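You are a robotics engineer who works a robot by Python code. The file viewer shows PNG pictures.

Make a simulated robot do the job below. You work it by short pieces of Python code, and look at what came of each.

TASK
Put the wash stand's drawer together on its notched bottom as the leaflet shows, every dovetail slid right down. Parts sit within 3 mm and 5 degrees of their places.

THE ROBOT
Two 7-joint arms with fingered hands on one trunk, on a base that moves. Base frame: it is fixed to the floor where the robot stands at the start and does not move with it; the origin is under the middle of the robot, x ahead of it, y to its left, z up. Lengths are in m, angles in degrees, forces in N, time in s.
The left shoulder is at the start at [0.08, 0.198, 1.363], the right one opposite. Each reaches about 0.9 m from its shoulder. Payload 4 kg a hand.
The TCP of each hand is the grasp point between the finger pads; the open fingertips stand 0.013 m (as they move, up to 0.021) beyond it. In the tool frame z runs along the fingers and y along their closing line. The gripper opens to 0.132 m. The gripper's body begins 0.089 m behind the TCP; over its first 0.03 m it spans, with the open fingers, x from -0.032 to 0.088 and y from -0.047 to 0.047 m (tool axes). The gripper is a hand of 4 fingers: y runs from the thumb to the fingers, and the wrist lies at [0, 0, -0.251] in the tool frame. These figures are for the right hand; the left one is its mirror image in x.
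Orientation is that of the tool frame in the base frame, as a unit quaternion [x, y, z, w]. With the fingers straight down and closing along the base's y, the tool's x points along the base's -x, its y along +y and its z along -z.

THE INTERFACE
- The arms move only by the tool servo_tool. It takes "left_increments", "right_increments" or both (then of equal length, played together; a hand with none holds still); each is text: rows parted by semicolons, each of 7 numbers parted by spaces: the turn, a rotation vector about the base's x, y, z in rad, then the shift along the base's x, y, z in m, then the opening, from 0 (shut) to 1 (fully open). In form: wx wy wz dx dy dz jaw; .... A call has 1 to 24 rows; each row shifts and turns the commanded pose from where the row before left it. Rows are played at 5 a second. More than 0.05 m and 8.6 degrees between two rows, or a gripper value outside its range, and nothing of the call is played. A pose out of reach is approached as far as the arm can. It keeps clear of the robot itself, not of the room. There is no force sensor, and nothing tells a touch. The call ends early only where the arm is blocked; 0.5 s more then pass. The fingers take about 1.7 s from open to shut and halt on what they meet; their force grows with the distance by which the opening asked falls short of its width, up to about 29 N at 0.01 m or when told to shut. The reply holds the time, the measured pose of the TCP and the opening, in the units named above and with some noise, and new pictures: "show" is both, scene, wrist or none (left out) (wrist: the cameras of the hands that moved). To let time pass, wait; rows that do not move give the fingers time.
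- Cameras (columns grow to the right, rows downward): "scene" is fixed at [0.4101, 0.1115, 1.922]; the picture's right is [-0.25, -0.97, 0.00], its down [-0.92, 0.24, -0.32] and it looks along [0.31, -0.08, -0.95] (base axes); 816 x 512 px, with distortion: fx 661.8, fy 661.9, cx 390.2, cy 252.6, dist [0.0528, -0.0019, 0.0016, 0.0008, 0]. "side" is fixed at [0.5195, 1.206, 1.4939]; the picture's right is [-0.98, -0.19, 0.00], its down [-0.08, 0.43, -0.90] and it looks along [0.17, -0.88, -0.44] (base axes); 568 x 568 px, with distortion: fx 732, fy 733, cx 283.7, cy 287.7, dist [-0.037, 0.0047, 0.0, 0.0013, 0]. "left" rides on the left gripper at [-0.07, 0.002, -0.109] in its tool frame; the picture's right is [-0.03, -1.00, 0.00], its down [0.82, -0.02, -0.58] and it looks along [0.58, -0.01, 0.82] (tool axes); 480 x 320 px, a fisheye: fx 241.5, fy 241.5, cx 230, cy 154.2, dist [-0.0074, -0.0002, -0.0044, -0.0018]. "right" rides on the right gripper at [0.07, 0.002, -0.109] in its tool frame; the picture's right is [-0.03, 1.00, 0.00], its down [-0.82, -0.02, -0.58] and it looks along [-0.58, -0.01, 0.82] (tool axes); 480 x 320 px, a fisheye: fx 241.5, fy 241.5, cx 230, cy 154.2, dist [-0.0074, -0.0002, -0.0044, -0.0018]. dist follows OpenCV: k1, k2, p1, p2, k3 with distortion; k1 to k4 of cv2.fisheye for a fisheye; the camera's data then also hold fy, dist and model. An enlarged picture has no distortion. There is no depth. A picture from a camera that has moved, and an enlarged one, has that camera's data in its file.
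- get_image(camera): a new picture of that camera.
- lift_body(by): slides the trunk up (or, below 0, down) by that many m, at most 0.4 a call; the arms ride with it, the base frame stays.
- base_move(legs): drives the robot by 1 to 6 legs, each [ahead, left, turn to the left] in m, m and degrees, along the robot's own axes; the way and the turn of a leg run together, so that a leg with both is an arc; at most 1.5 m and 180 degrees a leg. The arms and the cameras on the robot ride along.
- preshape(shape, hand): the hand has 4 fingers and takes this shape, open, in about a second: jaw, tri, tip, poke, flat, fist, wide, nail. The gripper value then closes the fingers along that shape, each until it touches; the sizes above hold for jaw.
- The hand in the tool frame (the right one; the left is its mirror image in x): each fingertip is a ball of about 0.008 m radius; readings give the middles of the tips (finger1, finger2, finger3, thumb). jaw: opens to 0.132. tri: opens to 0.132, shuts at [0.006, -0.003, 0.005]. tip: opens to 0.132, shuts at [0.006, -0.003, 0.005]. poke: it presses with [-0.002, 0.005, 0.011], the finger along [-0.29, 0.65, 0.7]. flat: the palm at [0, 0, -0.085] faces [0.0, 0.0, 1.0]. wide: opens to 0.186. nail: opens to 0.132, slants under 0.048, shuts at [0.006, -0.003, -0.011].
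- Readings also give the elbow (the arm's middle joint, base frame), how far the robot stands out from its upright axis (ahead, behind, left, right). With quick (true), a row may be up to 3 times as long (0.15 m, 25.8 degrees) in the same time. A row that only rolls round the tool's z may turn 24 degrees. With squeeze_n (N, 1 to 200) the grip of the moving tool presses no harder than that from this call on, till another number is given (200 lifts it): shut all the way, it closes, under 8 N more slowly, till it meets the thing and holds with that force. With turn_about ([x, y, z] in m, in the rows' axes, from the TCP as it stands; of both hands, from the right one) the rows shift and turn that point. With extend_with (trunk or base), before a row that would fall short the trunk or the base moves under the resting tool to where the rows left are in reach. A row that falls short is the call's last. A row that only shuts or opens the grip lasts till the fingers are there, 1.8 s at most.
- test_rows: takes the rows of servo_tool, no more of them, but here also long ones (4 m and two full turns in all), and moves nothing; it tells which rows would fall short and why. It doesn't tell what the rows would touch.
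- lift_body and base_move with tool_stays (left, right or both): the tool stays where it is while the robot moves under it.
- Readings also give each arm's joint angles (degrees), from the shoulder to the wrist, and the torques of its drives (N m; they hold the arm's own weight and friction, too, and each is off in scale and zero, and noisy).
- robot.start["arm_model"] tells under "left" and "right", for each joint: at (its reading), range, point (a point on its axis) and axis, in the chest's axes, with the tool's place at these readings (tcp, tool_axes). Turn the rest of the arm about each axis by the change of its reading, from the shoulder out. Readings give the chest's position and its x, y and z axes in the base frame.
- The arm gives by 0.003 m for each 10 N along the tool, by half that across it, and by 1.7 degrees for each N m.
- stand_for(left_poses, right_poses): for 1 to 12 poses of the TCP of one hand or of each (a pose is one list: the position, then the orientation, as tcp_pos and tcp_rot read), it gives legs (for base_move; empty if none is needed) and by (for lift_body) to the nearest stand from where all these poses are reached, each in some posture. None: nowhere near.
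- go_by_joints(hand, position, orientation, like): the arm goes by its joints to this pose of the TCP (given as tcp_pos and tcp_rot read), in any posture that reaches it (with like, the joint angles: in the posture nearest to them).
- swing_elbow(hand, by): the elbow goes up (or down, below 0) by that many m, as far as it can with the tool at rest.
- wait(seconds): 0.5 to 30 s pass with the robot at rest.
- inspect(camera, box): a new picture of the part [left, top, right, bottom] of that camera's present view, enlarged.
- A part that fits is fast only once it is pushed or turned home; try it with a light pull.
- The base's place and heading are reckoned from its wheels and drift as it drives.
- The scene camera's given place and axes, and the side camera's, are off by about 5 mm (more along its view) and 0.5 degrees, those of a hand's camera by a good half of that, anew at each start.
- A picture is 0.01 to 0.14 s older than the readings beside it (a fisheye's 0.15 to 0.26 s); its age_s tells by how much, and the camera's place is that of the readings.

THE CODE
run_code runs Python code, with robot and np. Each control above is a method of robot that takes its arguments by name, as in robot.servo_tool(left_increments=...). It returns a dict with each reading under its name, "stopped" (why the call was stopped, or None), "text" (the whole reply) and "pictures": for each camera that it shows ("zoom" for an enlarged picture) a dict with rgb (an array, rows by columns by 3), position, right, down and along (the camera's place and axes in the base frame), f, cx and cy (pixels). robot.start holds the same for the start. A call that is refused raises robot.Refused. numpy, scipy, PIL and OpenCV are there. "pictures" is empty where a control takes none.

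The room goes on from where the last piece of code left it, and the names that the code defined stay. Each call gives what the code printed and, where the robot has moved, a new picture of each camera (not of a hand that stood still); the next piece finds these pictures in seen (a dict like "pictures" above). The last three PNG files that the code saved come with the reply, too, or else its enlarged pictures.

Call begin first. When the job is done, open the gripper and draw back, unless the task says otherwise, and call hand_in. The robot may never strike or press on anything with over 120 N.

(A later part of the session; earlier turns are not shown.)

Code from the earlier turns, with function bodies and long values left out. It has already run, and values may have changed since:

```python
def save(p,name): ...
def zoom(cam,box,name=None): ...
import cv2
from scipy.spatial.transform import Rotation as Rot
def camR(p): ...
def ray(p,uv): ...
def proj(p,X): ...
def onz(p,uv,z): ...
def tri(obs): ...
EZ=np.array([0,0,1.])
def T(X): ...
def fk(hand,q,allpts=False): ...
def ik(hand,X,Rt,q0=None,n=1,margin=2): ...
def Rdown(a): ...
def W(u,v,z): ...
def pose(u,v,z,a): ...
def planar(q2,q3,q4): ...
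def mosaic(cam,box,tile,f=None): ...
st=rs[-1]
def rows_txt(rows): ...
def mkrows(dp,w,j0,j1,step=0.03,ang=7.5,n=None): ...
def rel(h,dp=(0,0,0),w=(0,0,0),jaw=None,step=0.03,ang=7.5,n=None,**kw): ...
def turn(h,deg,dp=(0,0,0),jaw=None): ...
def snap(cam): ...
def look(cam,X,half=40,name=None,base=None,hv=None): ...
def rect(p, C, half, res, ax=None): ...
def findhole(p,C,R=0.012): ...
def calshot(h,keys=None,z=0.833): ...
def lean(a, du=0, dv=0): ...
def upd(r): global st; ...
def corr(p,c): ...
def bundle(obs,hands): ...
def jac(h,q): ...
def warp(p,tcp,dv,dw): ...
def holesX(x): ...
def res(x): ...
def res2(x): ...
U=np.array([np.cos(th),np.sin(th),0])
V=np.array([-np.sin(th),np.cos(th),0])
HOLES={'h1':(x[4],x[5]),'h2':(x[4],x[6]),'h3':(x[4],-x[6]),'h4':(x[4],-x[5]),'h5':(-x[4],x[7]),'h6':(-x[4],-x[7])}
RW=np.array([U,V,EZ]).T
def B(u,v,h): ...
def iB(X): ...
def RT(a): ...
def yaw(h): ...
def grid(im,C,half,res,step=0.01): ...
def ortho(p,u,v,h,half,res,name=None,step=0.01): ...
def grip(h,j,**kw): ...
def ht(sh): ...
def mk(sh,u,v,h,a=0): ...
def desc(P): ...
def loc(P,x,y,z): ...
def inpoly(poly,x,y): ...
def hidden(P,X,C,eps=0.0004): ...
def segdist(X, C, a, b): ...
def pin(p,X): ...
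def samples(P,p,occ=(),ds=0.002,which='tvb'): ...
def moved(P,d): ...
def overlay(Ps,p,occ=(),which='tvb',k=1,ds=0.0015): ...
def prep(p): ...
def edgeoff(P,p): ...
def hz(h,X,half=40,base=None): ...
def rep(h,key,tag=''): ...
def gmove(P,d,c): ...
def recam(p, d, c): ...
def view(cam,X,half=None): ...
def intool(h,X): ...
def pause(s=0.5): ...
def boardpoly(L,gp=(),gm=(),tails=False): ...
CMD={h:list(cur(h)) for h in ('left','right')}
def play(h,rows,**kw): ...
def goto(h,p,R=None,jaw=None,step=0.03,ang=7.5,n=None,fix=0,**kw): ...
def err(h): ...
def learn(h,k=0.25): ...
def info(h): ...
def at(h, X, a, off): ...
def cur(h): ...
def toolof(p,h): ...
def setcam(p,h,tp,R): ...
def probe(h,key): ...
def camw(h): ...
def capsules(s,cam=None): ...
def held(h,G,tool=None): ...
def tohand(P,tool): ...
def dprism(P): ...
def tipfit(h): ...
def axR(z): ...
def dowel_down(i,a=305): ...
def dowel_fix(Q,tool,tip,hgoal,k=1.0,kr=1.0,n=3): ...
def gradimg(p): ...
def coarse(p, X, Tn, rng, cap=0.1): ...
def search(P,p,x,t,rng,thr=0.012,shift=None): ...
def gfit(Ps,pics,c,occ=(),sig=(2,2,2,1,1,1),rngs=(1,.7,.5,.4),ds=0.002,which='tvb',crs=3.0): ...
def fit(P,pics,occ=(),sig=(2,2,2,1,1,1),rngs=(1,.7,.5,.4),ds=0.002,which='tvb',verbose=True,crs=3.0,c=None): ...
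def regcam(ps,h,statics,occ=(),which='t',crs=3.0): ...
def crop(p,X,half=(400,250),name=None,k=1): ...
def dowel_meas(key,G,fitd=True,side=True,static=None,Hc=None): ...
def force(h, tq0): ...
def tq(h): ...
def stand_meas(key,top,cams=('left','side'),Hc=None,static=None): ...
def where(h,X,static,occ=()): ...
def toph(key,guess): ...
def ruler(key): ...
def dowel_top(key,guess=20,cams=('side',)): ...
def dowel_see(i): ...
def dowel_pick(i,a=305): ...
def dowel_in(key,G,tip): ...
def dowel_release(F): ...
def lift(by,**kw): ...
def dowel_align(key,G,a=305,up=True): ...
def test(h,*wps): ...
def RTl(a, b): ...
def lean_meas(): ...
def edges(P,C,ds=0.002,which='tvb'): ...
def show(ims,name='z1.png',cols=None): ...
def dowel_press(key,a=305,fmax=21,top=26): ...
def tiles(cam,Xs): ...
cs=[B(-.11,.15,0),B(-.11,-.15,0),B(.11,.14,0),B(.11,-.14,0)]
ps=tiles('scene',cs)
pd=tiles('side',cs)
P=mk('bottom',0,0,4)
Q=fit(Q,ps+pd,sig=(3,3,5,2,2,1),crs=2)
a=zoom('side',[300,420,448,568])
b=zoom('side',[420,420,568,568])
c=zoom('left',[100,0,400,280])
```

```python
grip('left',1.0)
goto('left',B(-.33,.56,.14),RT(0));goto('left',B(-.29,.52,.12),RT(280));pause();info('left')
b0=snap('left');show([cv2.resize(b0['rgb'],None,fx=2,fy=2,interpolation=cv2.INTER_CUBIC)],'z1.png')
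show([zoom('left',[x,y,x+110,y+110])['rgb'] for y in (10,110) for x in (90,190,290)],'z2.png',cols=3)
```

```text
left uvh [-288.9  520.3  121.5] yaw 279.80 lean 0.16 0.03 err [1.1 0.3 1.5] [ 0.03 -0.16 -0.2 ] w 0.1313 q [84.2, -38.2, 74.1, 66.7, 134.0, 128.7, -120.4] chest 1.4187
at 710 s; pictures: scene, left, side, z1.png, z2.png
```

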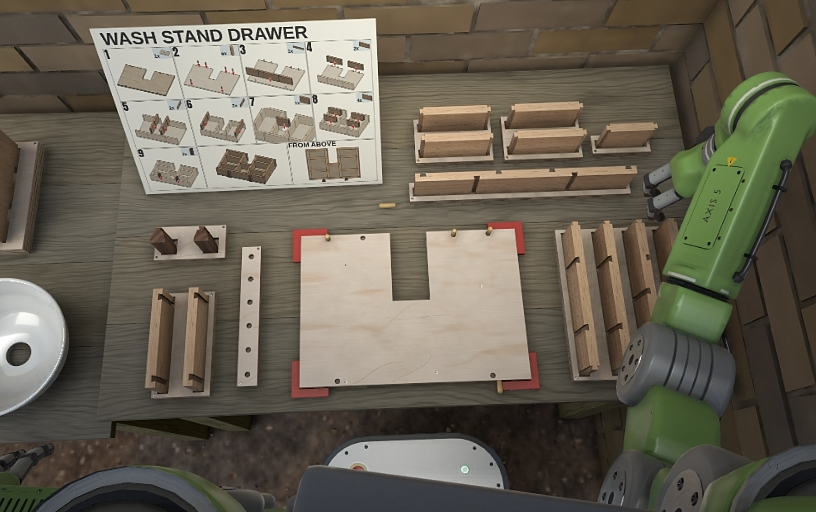

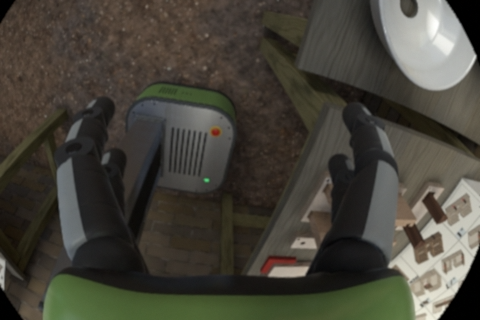

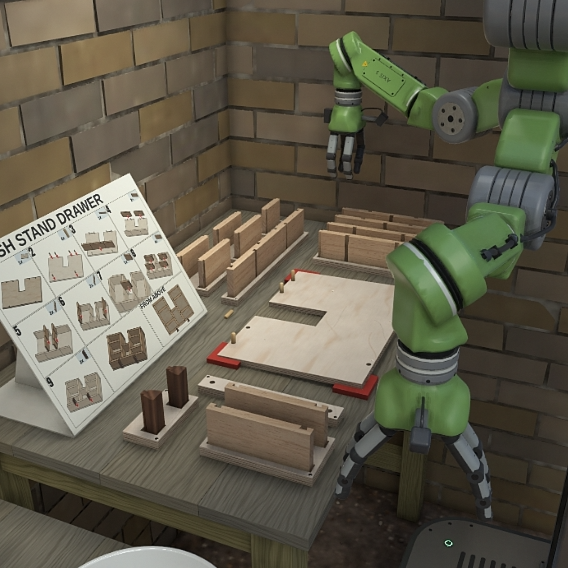

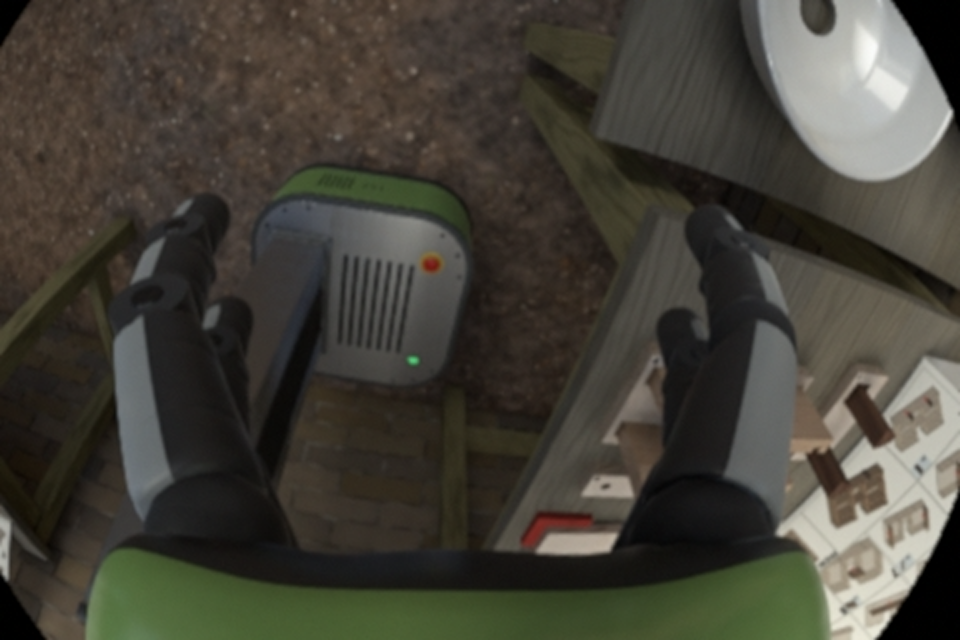

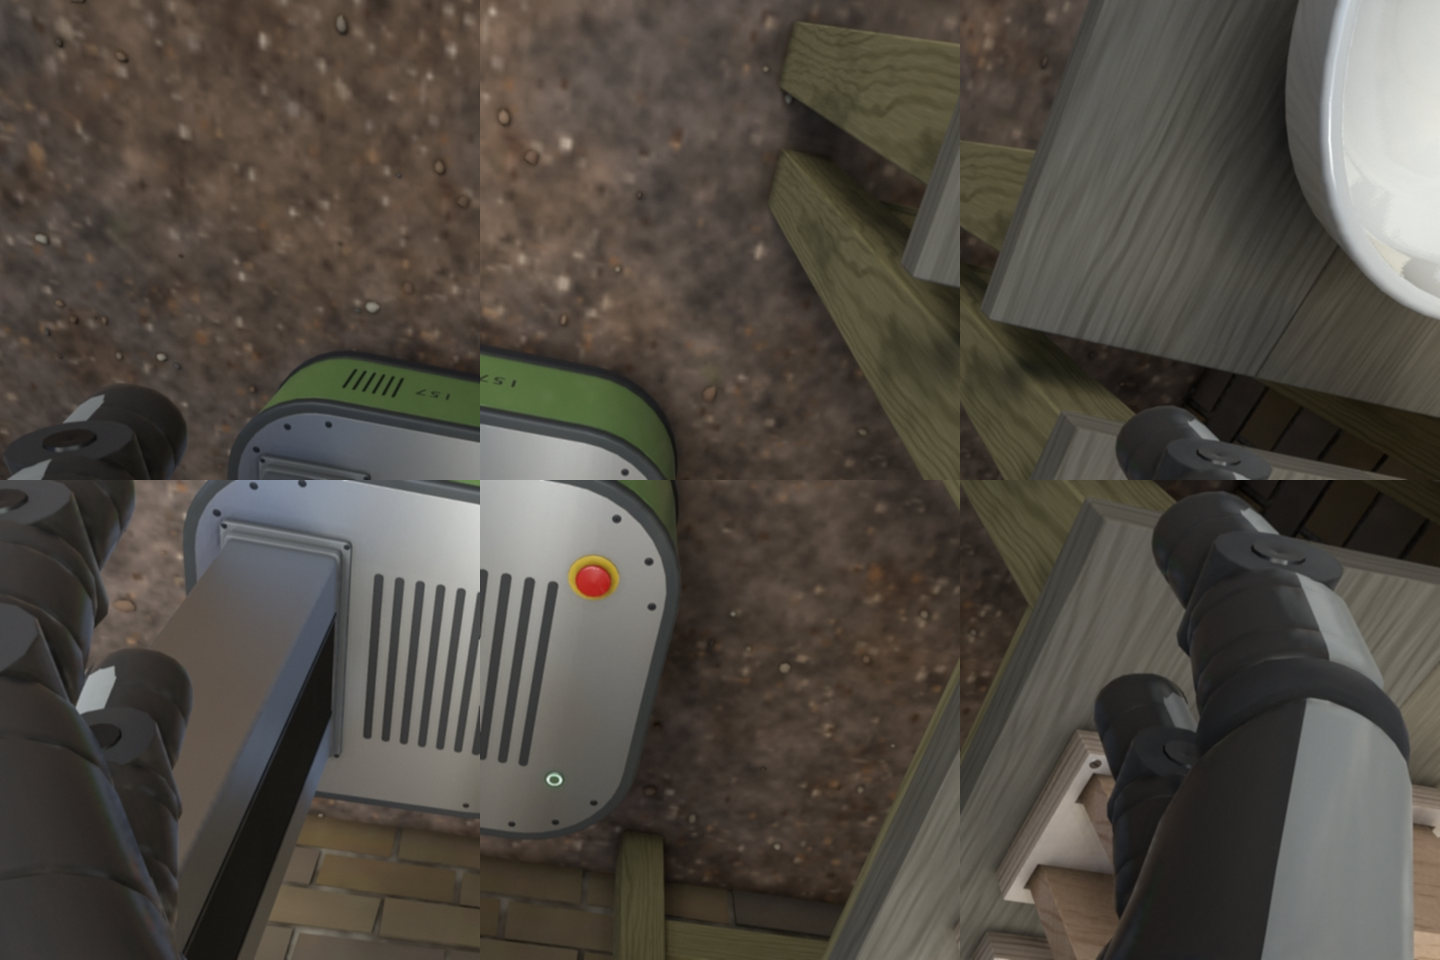

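```python
BOT=Q;BOT['which']='t'
goto('left',B(-.33,.56,.14),RT(0));goto('left',B(-.37,.60,.16),RT(90));grip('left',.2);pause()
def dfit2(p1,uv1,uw1,p2,uv2,uw2,occ=()):
    X1,e1=tri([(p1,uv1),(p2,uv2)]);X2,e2=tri([(p1,uw1),(p2,uw2)]);zz=(X1-X2)/np.linalg.norm(X1-X2)
    P=dict(sh='dowel',t=X1+zz*.0005,R=axR(zz));P=fit(P,[p1,p2],sig=(2,2,2,5,5,5),occ=occ,verbose=False);P=fit(P,[p1,p2],sig=(2,2,2,5,5,5),occ=occ,crs=1,verbose=False)
    print('ends',iB(P['t'])*1000,iB(loc(P,0,0,-30))*1000,'axis',P['R'][:,2]@RW,P['inl']);return P
WD=dfit2(ps[1],(1189-816,399),(1184-816,333),pd[1],(1213-816,856-568),(1156-816,879-568),occ=[BOT])
def hole(key): return loc(BOT,HOLES[key][0]*1000,HOLES[key][1]*1000,0)
ims=[overlay([WD],crop(x,loc(WD,0,0,-12),(70,70),k=2.5),[BOT]) for x in (ps[1],pd[1])]
for key,j in [('h1',2),('h3',3),('h4',3)]:
    P=dict(sh='dowel',t=hole(key)+[0,0,.02],R=RW);P=fit(P,[ps[j],pd[j]],occ=[BOT],sig=(.3,.3,3,2,2,.01),c=hole(key),crs=2,verbose=False);print(key,(P['t']-hole(key))@BOT['R']*1000,P['inl'])
    ims.append(overlay([P],crop(pd[j],loc(P,0,0,-10),(70,70),k=2.5),[BOT]))
show(ims)
```

```text
ends [-149.6966 -132.6091   16.7918] [-124.9284 -135.2459    0.071 ] axis [-0.8256  0.0879  0.5574] ['77/82', '71/84']
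h1 [-1.6149  0.1153 19.8658] ['44/66', '57/70']
h3 [-0.4574 -0.0075 20.8423] ['51/69', '54/73']
h4 [-0.0068 -1.1428 22.3436] ['58/75', '67/78']
at 719 s; pictures: scene, left, side, z1.png
```

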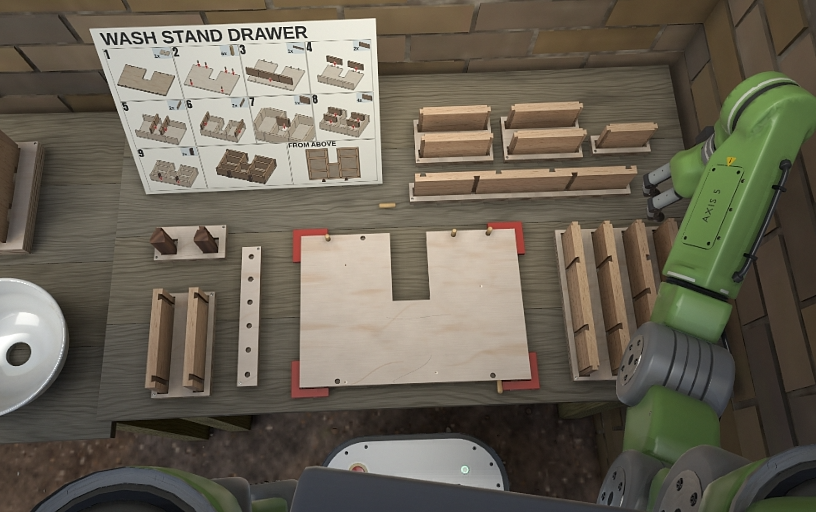

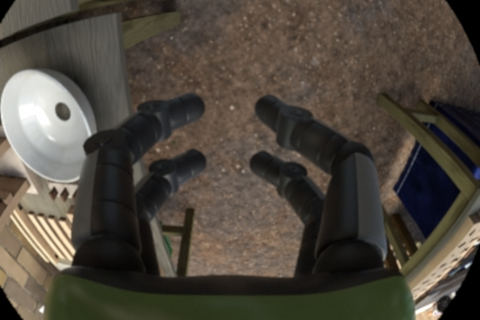

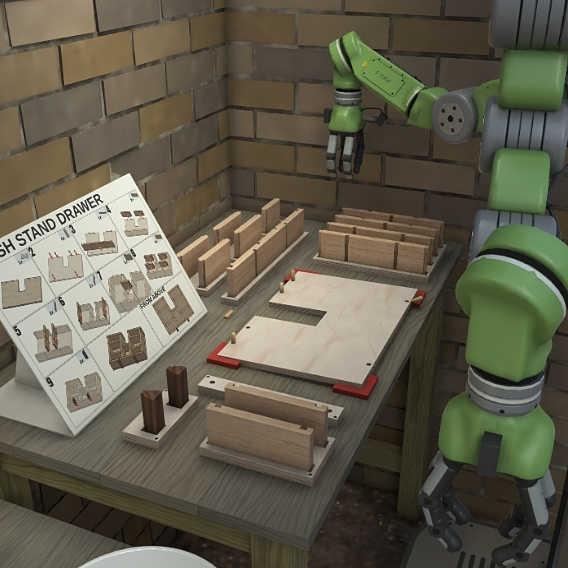

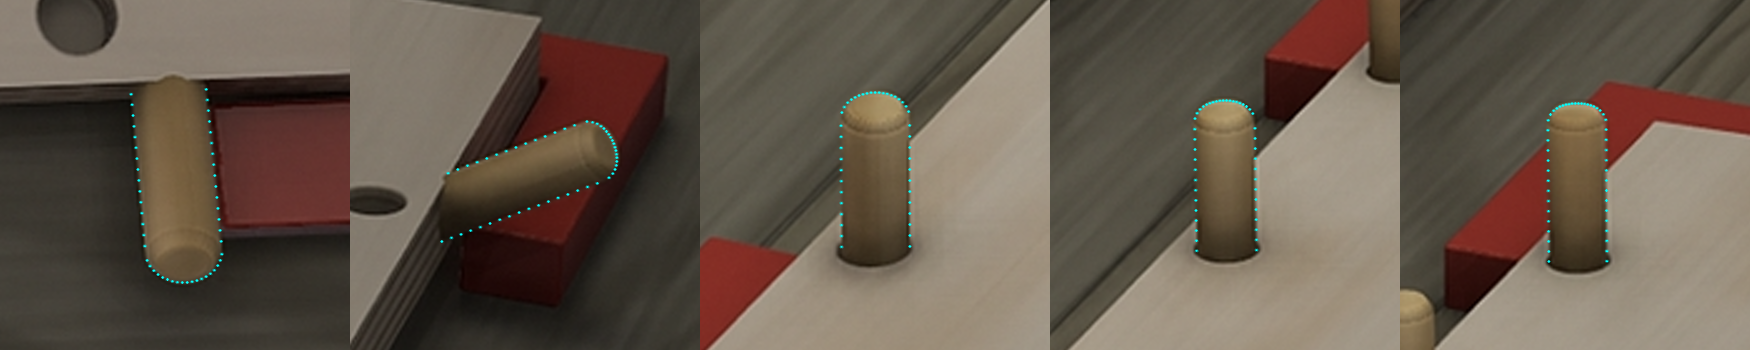

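```python
goto('left',B(-.05,.5,.16),RT(45));goto('left',B(.05,.22,.13),RT(0));goto('left',B(-.05,0,.10),RT(354))
C=loc(WD,0,0,-8.5);PIN=np.array([17.8,0,5.0]);RP=RTl(354,8)
assert test('left',at('left',C+[0,0,.06],RP,PIN),at('left',C,RP,PIN),at('left',C+WD['R'][:,2]*.02,RP,PIN))
goto('left',*at('left',C+[0,0,.06],RP,PIN),step=.02);pause();learn('left');goto('left',*at('left',C+[0,0,.02],RP,PIN),step=.005);pause();learn('left');info('left')
def pin_meas(D,s,occ=()):
    C=loc(D,0,0,-s);p=view('left',C,45);q=view('side',C)
    D2=fit(D,[q],occ=occ,sig=(.5,.5,.5,.5,.5,.5),verbose=False,crs=1)
    (p,),d,inl=regcam([p],'left',[D]+list(occ));tool=toolof(p,'left')
    e=(C-tool[0])@tool[1]*1000-PIN;print(inl,D2['inl'],'target-pinch in tool',np.round(e,2))
    return e,tool,[overlay([D]+list(occ),crop(p,C,(200,200),k=1.1),which='t'),overlay([D],crop(q,C+[0,0,.01],(110,110),k=2),occ)]
e,tool,ims=pin_meas(WD,8.5,[BOT]);show(ims)
```

```text
test left [-177. -130.   26.] every row is in reach
left uvh [-161.6 -132.4   36.3] yaw 353.97 lean 7.95 -0.81 err [-0.5 -0.7  1.3] [ 0.02 -0.02 -0.02] w 0.0262 q [-68.4, -6.2, 13.2, 95.0, 131.0, 121.5, 109.3] chest 1.4175
['70/79', '50/54'] ['62/69'] target-pinch in tool [-2.95 -0.4  21.84]
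at 732 s; pictures: scene, left, side, z1.png
```

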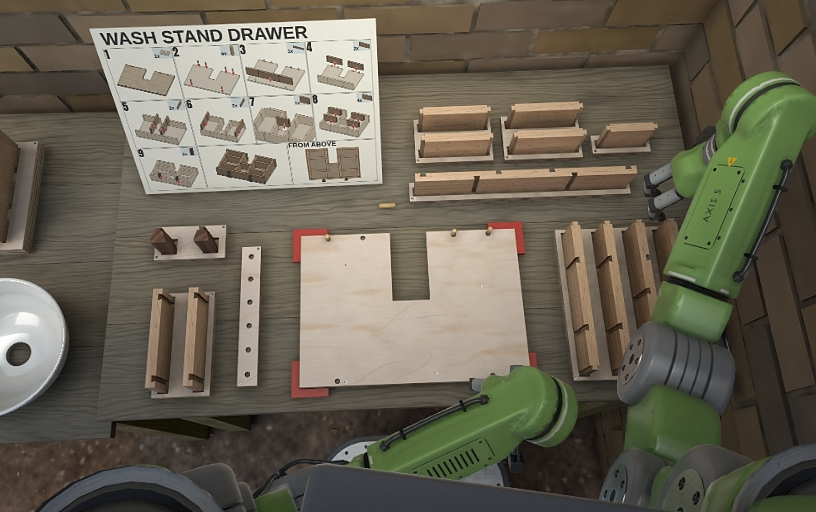

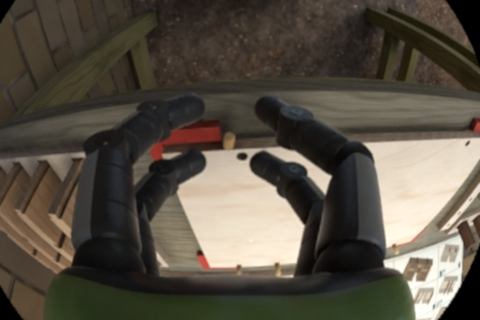

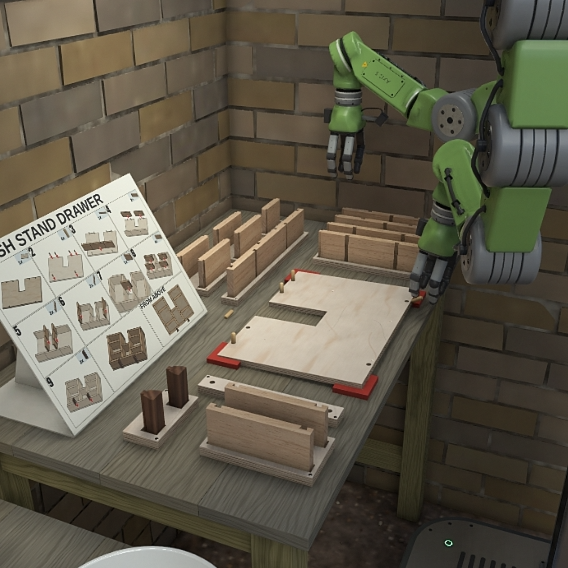

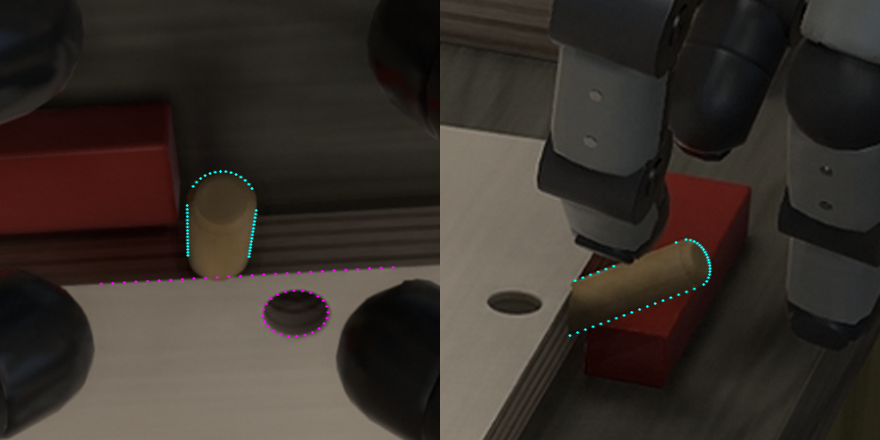

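```python
show([view('left',B(-.13,v,-.008),35)['rgb'] for v in (-.05,.06,.125)],'z2.png')
rel('left',tool[1]@e/1000+EZ*.002,n=6);pause();e,tool,ims=pin_meas(WD,8.5,[BOT])
for k in range(3):
    ax=tool[1].T@WD['R'][:,2];d=e-ax*(e@ax)*.7
    if np.linalg.norm(d)<.6: break
    rel('left',tool[1]@d/1000*.85);pause();e,tool,ims=pin_meas(WD,8.5,[BOT])
grip('left',0,squeeze_n=6);pause();print(st['left_fingertips']);tq0=tq('left');ims.append(view('left',C,45)['rgb'][20:460,20:460])
for k in range(4):
    rel('left',WD['R'][:,2]*.002,n=2);pause();F=force('left',tq0);print('F',np.round(F,1),st['left_fingertips'][1:3])
    if np.linalg.norm(F)>6: break
ims.append(crop(view('side',C),C+[0,0,.01],(110,110),k=2)['rgb']);ims.append(view('left',C,45)['rgb'][20:460,20:460]);show(ims,cols=3)
```

```text
['70/75', '40/43'] ['21/24'] target-pinch in tool [-0.38  1.23  0.68]
['70/75', '39/42'] ['22/25'] target-pinch in tool [0.15 0.4  1.21]
['71/77', '40/42'] ['25/26'] target-pinch in tool [-0.17 -0.46  0.16]
[[-0.018, 0.0081, 0.0056], [0.0185, 0.0108, 0.0058], [0.0183, -0.008, 0.0052], [-0.0179, -0.0032, 0.0054]]
F [ 0.1 -1.4 -3.6] [[0.0185, 0.0108, 0.0058], [0.0183, -0.008, 0.0052]]
F [ 0.3 -1.6 -3.6] [[0.0185, 0.0108, 0.0058], [0.0183, -0.008, 0.0052]]
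F [-0.8 -1.2 -3.2] [[0.0185, 0.0108, 0.0058], [0.0183, -0.007, 0.0048]]
F [-2.1 -2.3 -5. ] [[0.0179, 0.0089, 0.0044], [0.0181, -0.0038, 0.0033]]
at 745 s; pictures: scene, left, side, z2.png, z1.png
```

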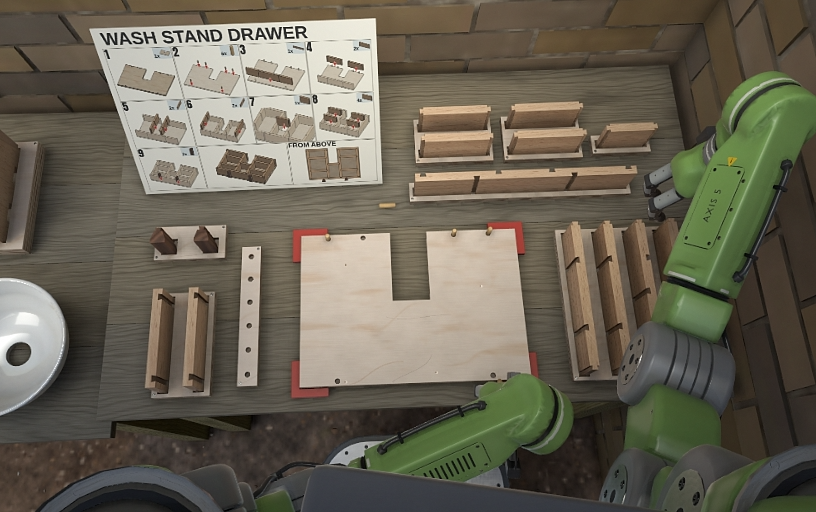

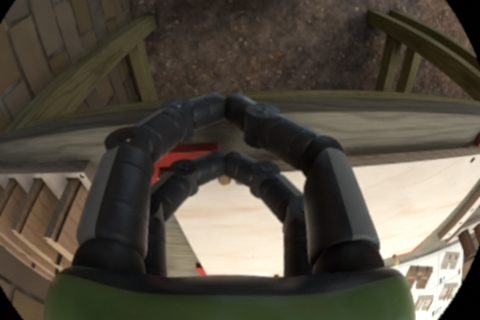

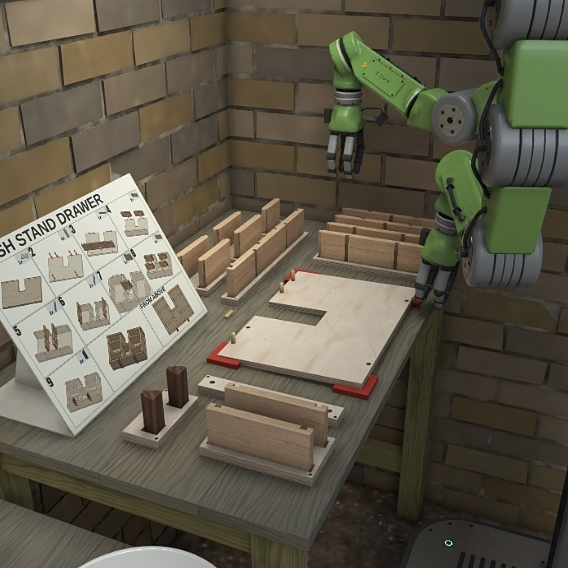

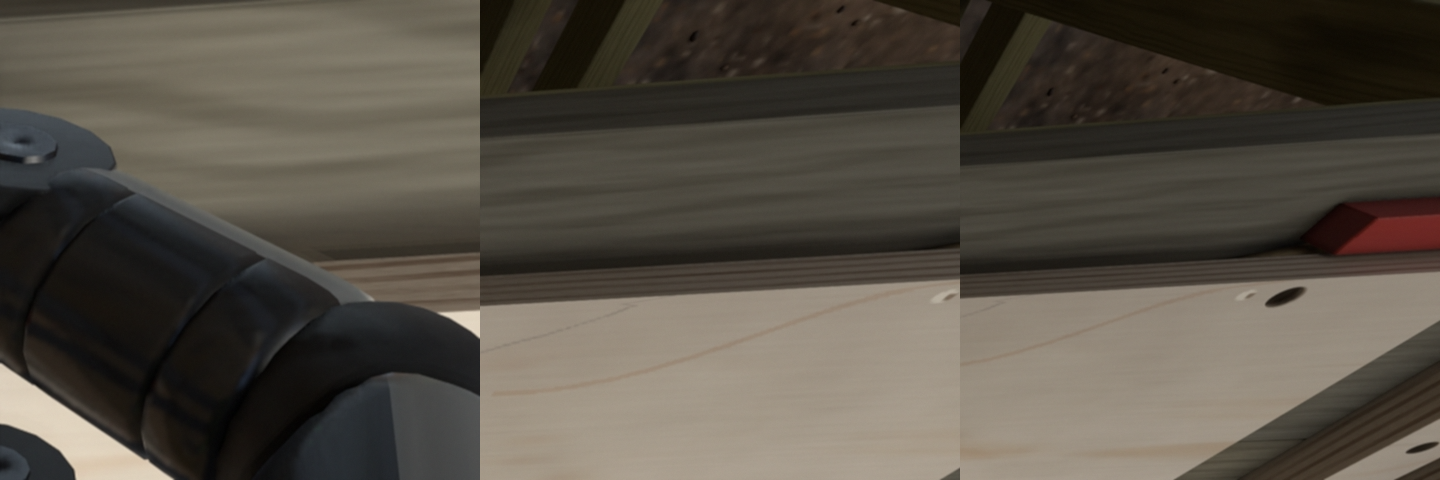

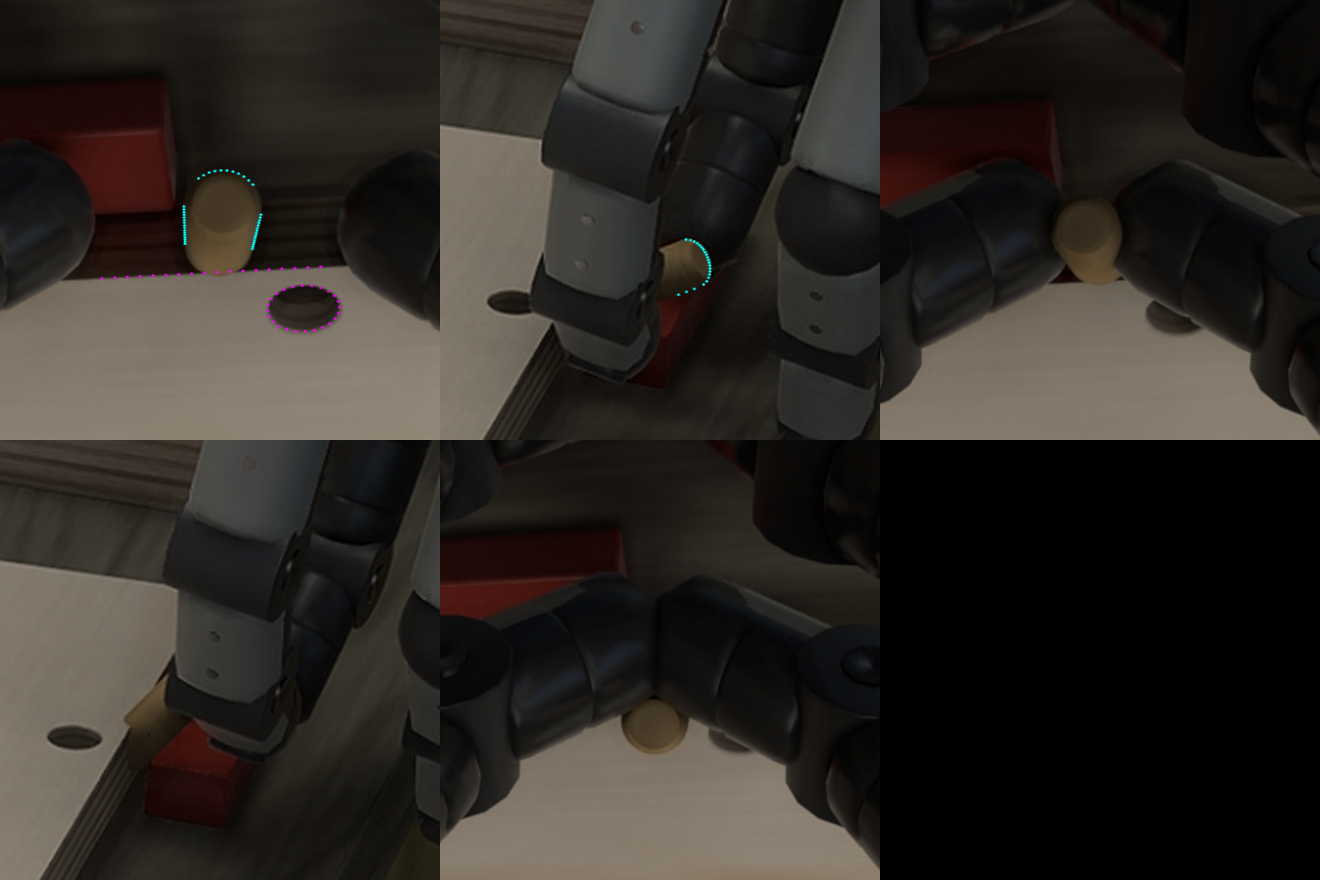

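```python
grip('left',.2);rel('left',-U*.008+EZ*.025,step=.006);pause()
goto('left',B(-.05,0.0,.10),RT(354));pause()
ps1=view('scene',B(-.13,-.13,0));pd1=view('side',B(-.13,-.13,0));ps0=view('scene',cs[0]);pd0=view('side',cs[0])
BOT=fit(BOT,[ps1,pd1,ps0,pd0,view('side',cs[2])],sig=(1,1,2,1,1,.3),crs=2)
show([crop(x,B(-.135,-.133,.008),(90,90),k=2.5)['rgb'] for x in (ps1,pd1)])
```

```text
bottom top uvh [ 0.64 -0.16  3.61] yaw 0.04 zlean(u,v) 1.56 0.01 | sd [0.02 0.06 0.04] [0.01 0.01 0.01] | in ['132/139', '188/202', '18/29', '168/168', '221/242']
at 754 s; pictures: scene, left, side, z1.png
```

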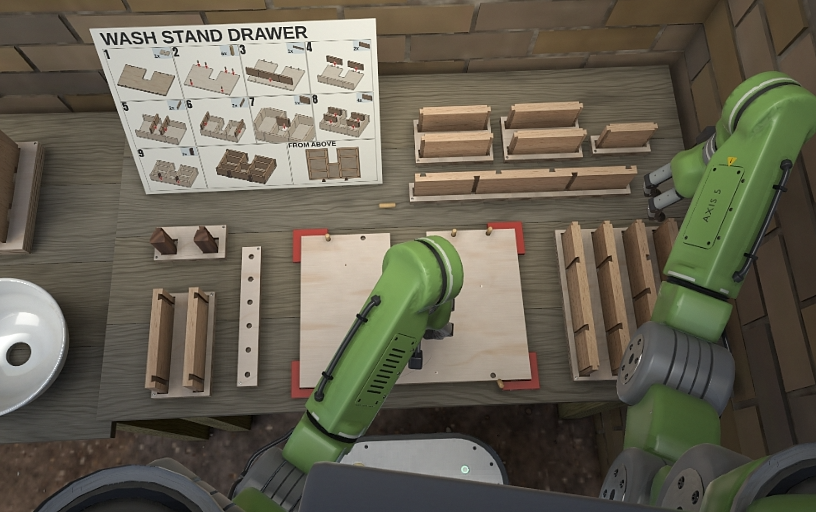

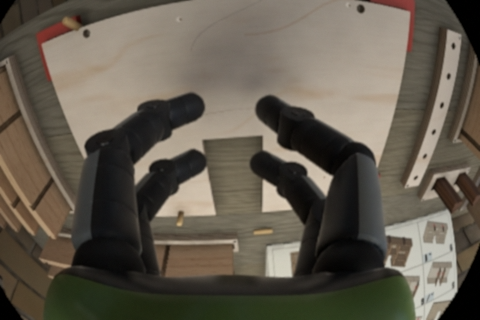

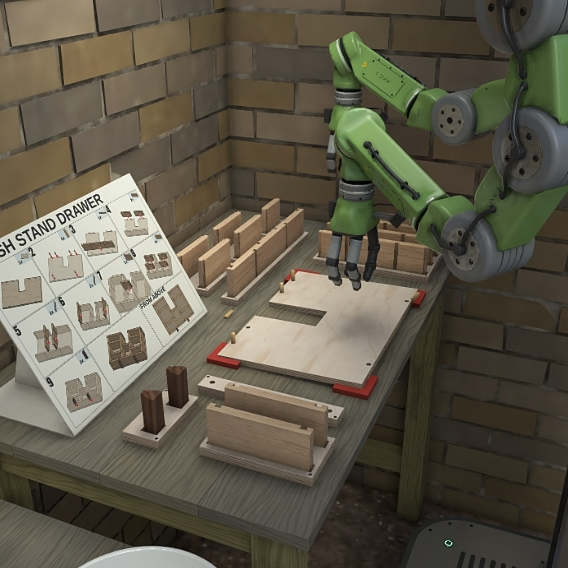

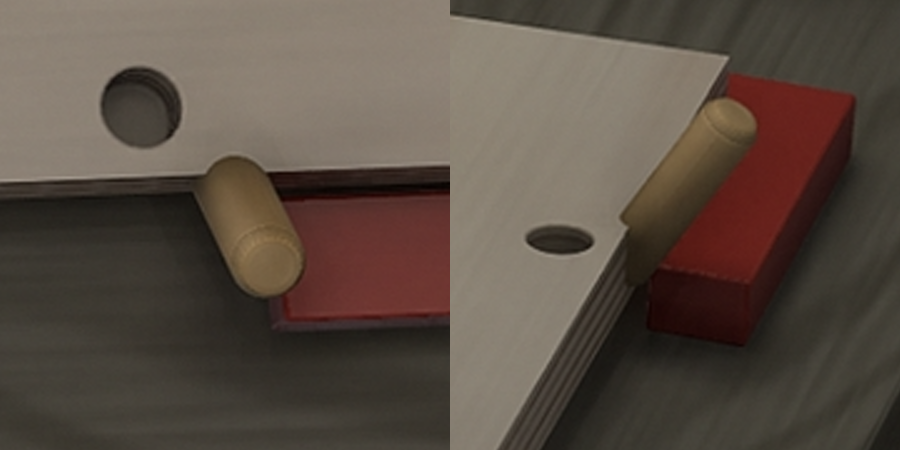

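```python
c1,c2=[crop(x,B(-.135,-.133,.008),(90,90),k=2.5) for x in (ps1,pd1)]
WD0=WD;WD=dfit2(c1,(270,267),(228,180),c2,(731-450,118),(640-450,240),occ=[BOT])
def RTl(a,b): return RT(a)@Rot.from_euler('y',b,degrees=True).as_matrix()
assert test('left',(B(-.12,.1,.08),RT(0)),(B(-.19,.08,.05),RTl(10,12)))
goto('left',B(-.12,.1,.08),RT(0));goto('left',B(-.19,.08,.05),RTl(10,12),step=.015);pause();info('left')
p=view('left',B(-.125,.125,-.008),30);print(iB(p['position'])*1000)
im=np.clip(p['rgb'].astype(float)*2.2,0,255).astype(np.uint8);p2=dict(p,rgb=im);im=overlay([BOT],p2,which='tb')
for v in range(100,150,10):
    x,y=proj(p,B(-.125,v/1000,-.008))[0];cv2.putText(im,str(v),(int(x)-10,int(y)-25),0,.35,(255,255,0));cv2.circle(im,(int(x),int(y)),1,(255,255,0),-1)
show([overlay([WD],c1,[BOT]),overlay([WD],c2,[BOT]),im])
```

```text
ends [-141.3552 -134.5788   24.794 ] [-127.0562 -134.5915   -1.5791] axis [-0.4766  0.0004  0.8791] ['71/81', '76/89']
test left [-190.   80.   50.] every row is in reach
left uvh [-188.3   82.    50.8] yaw 9.77 lean 11.87 2.23 err [1.7 2.  0.8] [ 0.2  -0.14 -0.19] w 0.0274 q [-55.9, -40.2, 10.2, 127.1, 131.8, 112.7, 117.9] chest 1.4182
[-281.267    63.0878  144.8206]
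at 758 s; pictures: scene, left, side, z1.png
```

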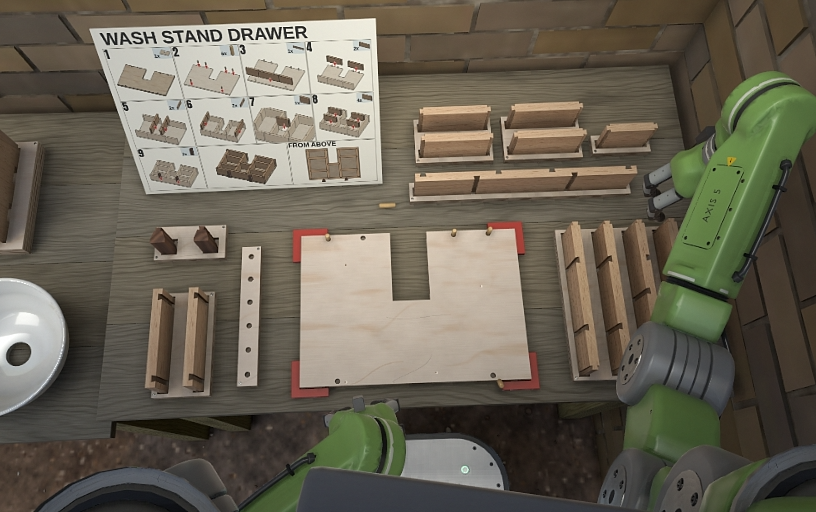

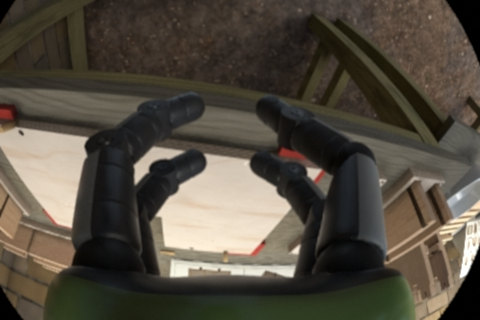

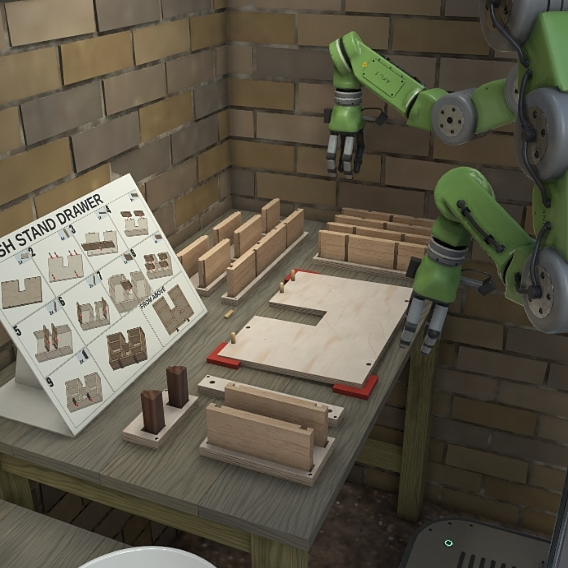

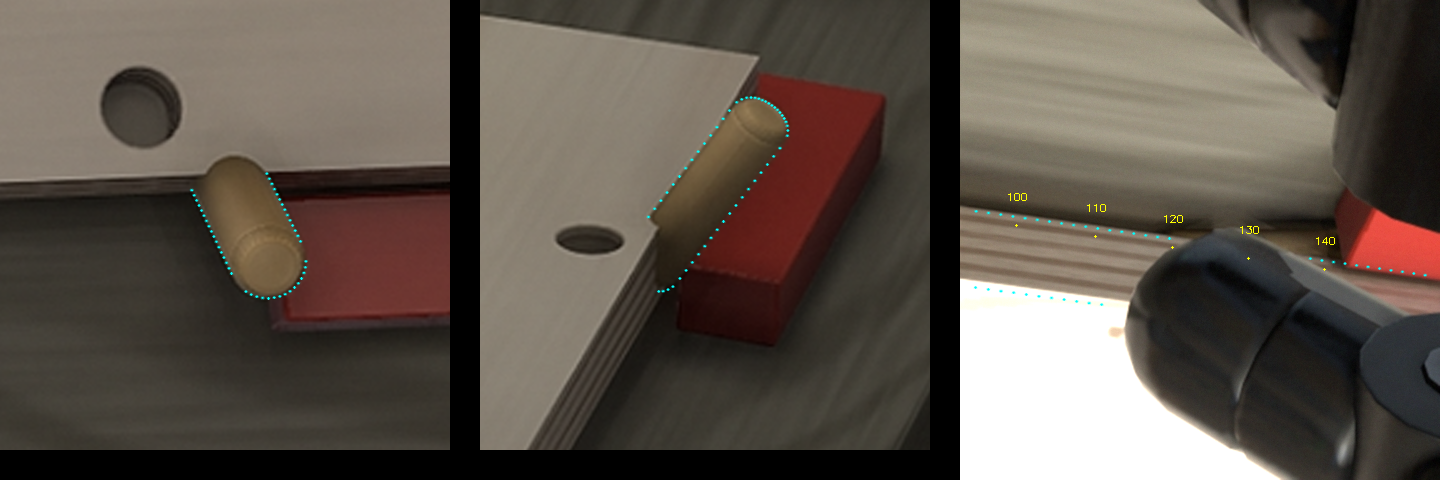

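```python
goto('left',B(-.12,.05,.09),RT(0))
C=loc(WD,0,0,-9.0);PIN=np.array([-19.1,0,5.0]);RP=RTl(0,3)
assert test('left',at('left',C+[0,0,.06],RP,PIN),at('left',C,RP,PIN),at('left',C+[0,0,.015],RTl(0,-22),PIN))
goto('left',*at('left',C+[0,0,.06],RP,PIN),step=.02);pause();learn('left');goto('left',*at('left',C+[0,0,.012],RP,PIN),step=.005);pause();learn('left');info('left')
e,tool,ims=pin_meas(WD,9,[BOT]);tq0=tq('left')
rel('left',tool[1]@e/1000+EZ*.001,n=5);pause();print(np.round(force('left',tq0),1));e,tool,ims=pin_meas(WD,9,[BOT])
for k in range(4):
    ax=tool[1].T@WD['R'][:,2];d=e-ax*(e@ax)
    if np.linalg.norm(d)<.45: break
    rel('left',tool[1]@d/1000*.85);pause();e,tool,ims=pin_meas(WD,9,[BOT])
print(np.round(force('left',tq0),1));show(ims)
```

```text
test left [-117. -135.   29.] every row is in reach
left uvh [-118.1 -135.    36.8] yaw 0.04 lean 3.01 -0.13 err [ 0.1 -0.3  1.4] [-0.1  -0.01  0.03] w 0.0274 q [-59.5, 0.2, 11.7, 89.7, 134.0, 124.2, 105.6] chest 1.4179
['32/66', '38/43'] ['50/56'] target-pinch in tool [-1.45  1.81 12.21]
[-0.1  0.2  0.2]
['39/64', '34/37'] ['4/8'] target-pinch in tool [ 0.14 -0.82  1.5 ]
['36/64', '33/37'] ['4/7'] target-pinch in tool [ 0.07 -0.79  1.51]
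['48/66', '30/40'] ['8/8'] target-pinch in tool [0.4  0.74 1.2 ]
['52/64', '36/40'] ['14/14'] target-pinch in tool [ 0.6  -0.01  0.7 ]
[-0.2  0.5  0.8]
at 771 s; pictures: scene, left, side, z1.png
```

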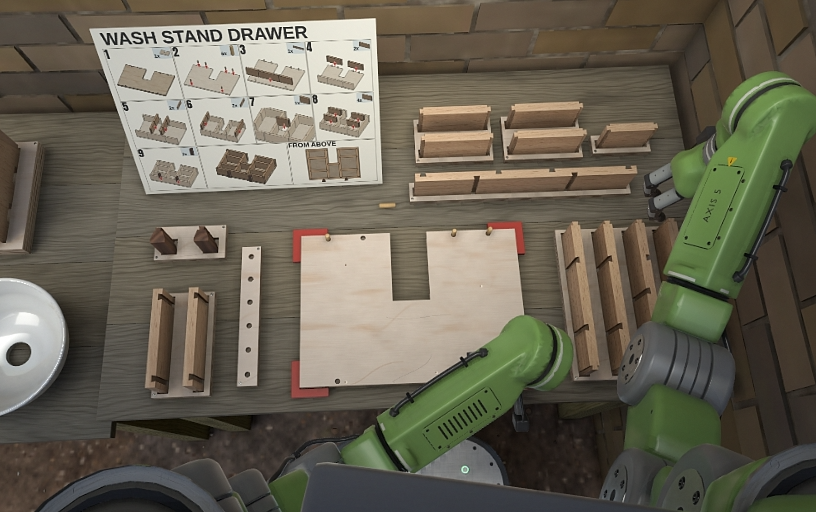

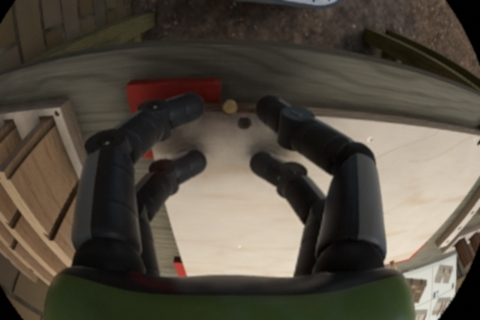

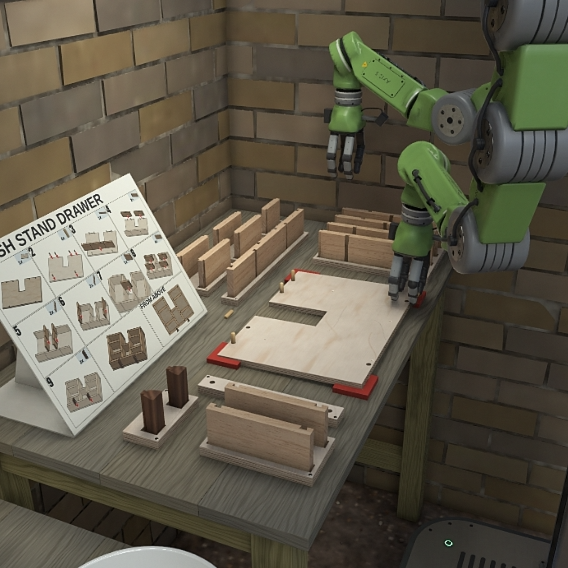

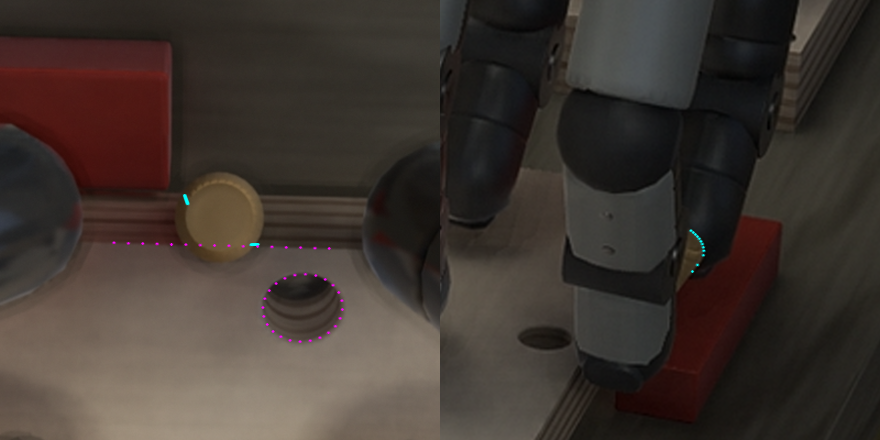

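```python
rel('left',-U*.0006);pause()
ims=[view('left',C,30)['rgb']]
grip('left',0,squeeze_n=12);pause();print(st['left_fingertips']);ims.append(view('left',C,30)['rgb']);tq0=tq('left')
def pivot(h,X,w,dp=(0,0,0),n=None):
    Rw=Rot.from_rotvec(w).as_matrix();p0=CMD[h][0];return rel(h,Rw@(p0-X)+X-p0+np.array(dp),w,n=n)
FUL=CMD['left'][0]+CMD['left'][1]@np.array([.017,0,.005]);sd=[]
for k in range(4):
    pivot('left',FUL,V*np.radians(5),-EZ*(.002 if k==0 else .0005),n=3);pause();F=force('left',tq0);ft=st['left_fingertips'];print(k,'F',np.round(F,1),ft[0],ft[3],np.round(err('left')[1],1))
    ims.append(view('left',C+[0,0,.003*k],30)['rgb']);sd.append(crop(view('side',C),C,(120,120),k=2)['rgb'])
    if ft[0][1]-ft[3][1]<.0135 or F[2]>12: break
show([cv2.resize(i,(320,320)) for i in ims],'z1.png');show(sd,'z2.png')
```

```text
[[-0.0181, 0.0085, 0.0062], [0.0179, 0.006, 0.004], [0.0176, -0.0065, 0.0036], [-0.0179, -0.009, 0.005]]
0 F [-4.9  0.2 -2.3] [-0.0171, 0.0072, 0.0057] [-0.0187, -0.0072, 0.0036] [-0.  -0.3 -0.3]
1 F [-6.4  1.7  0.1] [-0.0181, 0.0058, 0.0057] [-0.0194, -0.0056, 0.0045] [ 0.3 -0.7  0.1]
at 777 s; pictures: scene, left, side, z1.png, z2.png
```

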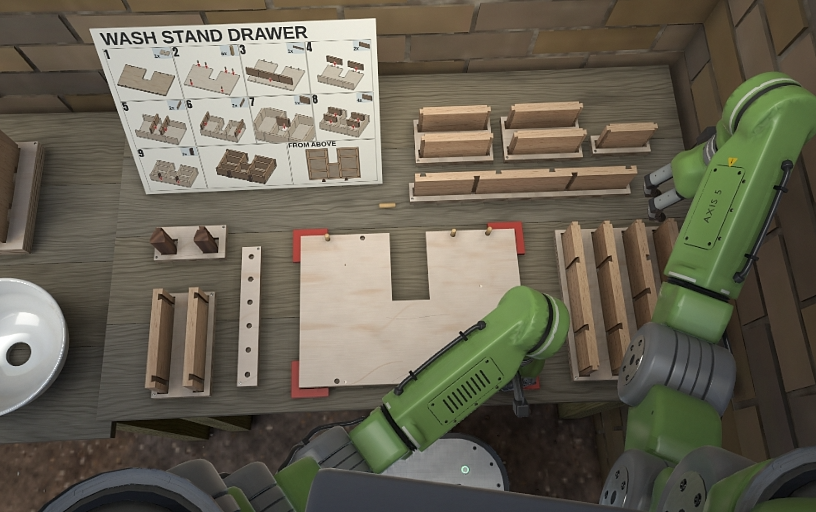

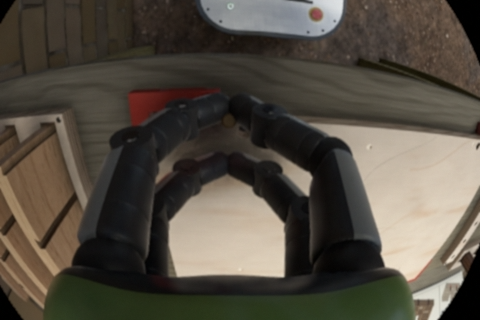

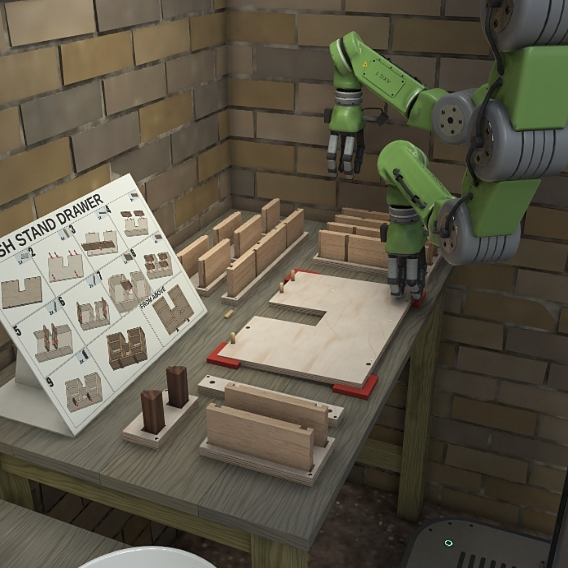

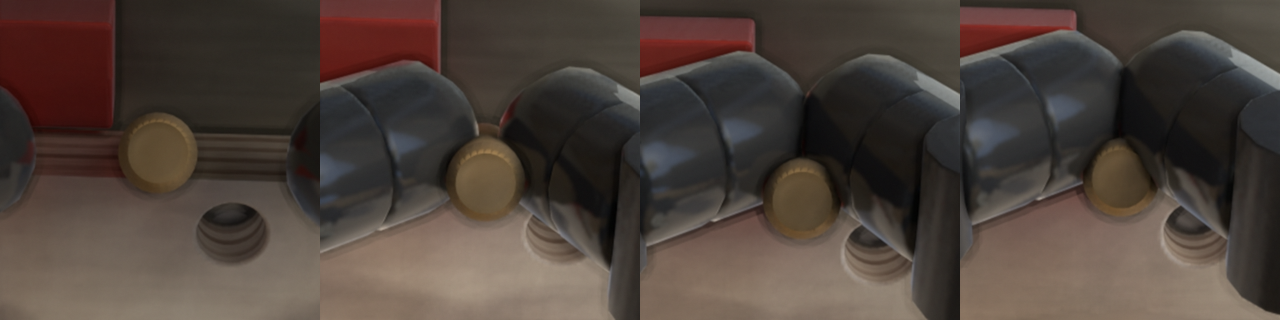

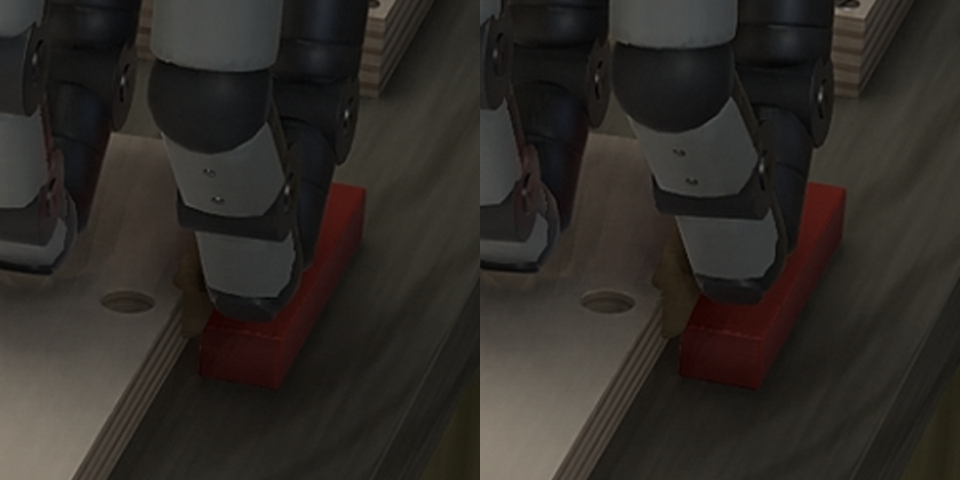

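```python
import inspect as _insp
print(info('left') if True else '')
```

```text
left uvh [-122.8 -134.7   22.3] yaw 0.16 lean -6.24 0.23 err [-3.1  1.  -1.7] [ 0.27 -0.75  0.11] w 0.0 q [-54.9, 4.7, 10.3, 83.0, 139.9, 127.2, 100.6] chest 1.4188
None
at 777 s; pictures: none, as the robot has not moved
```

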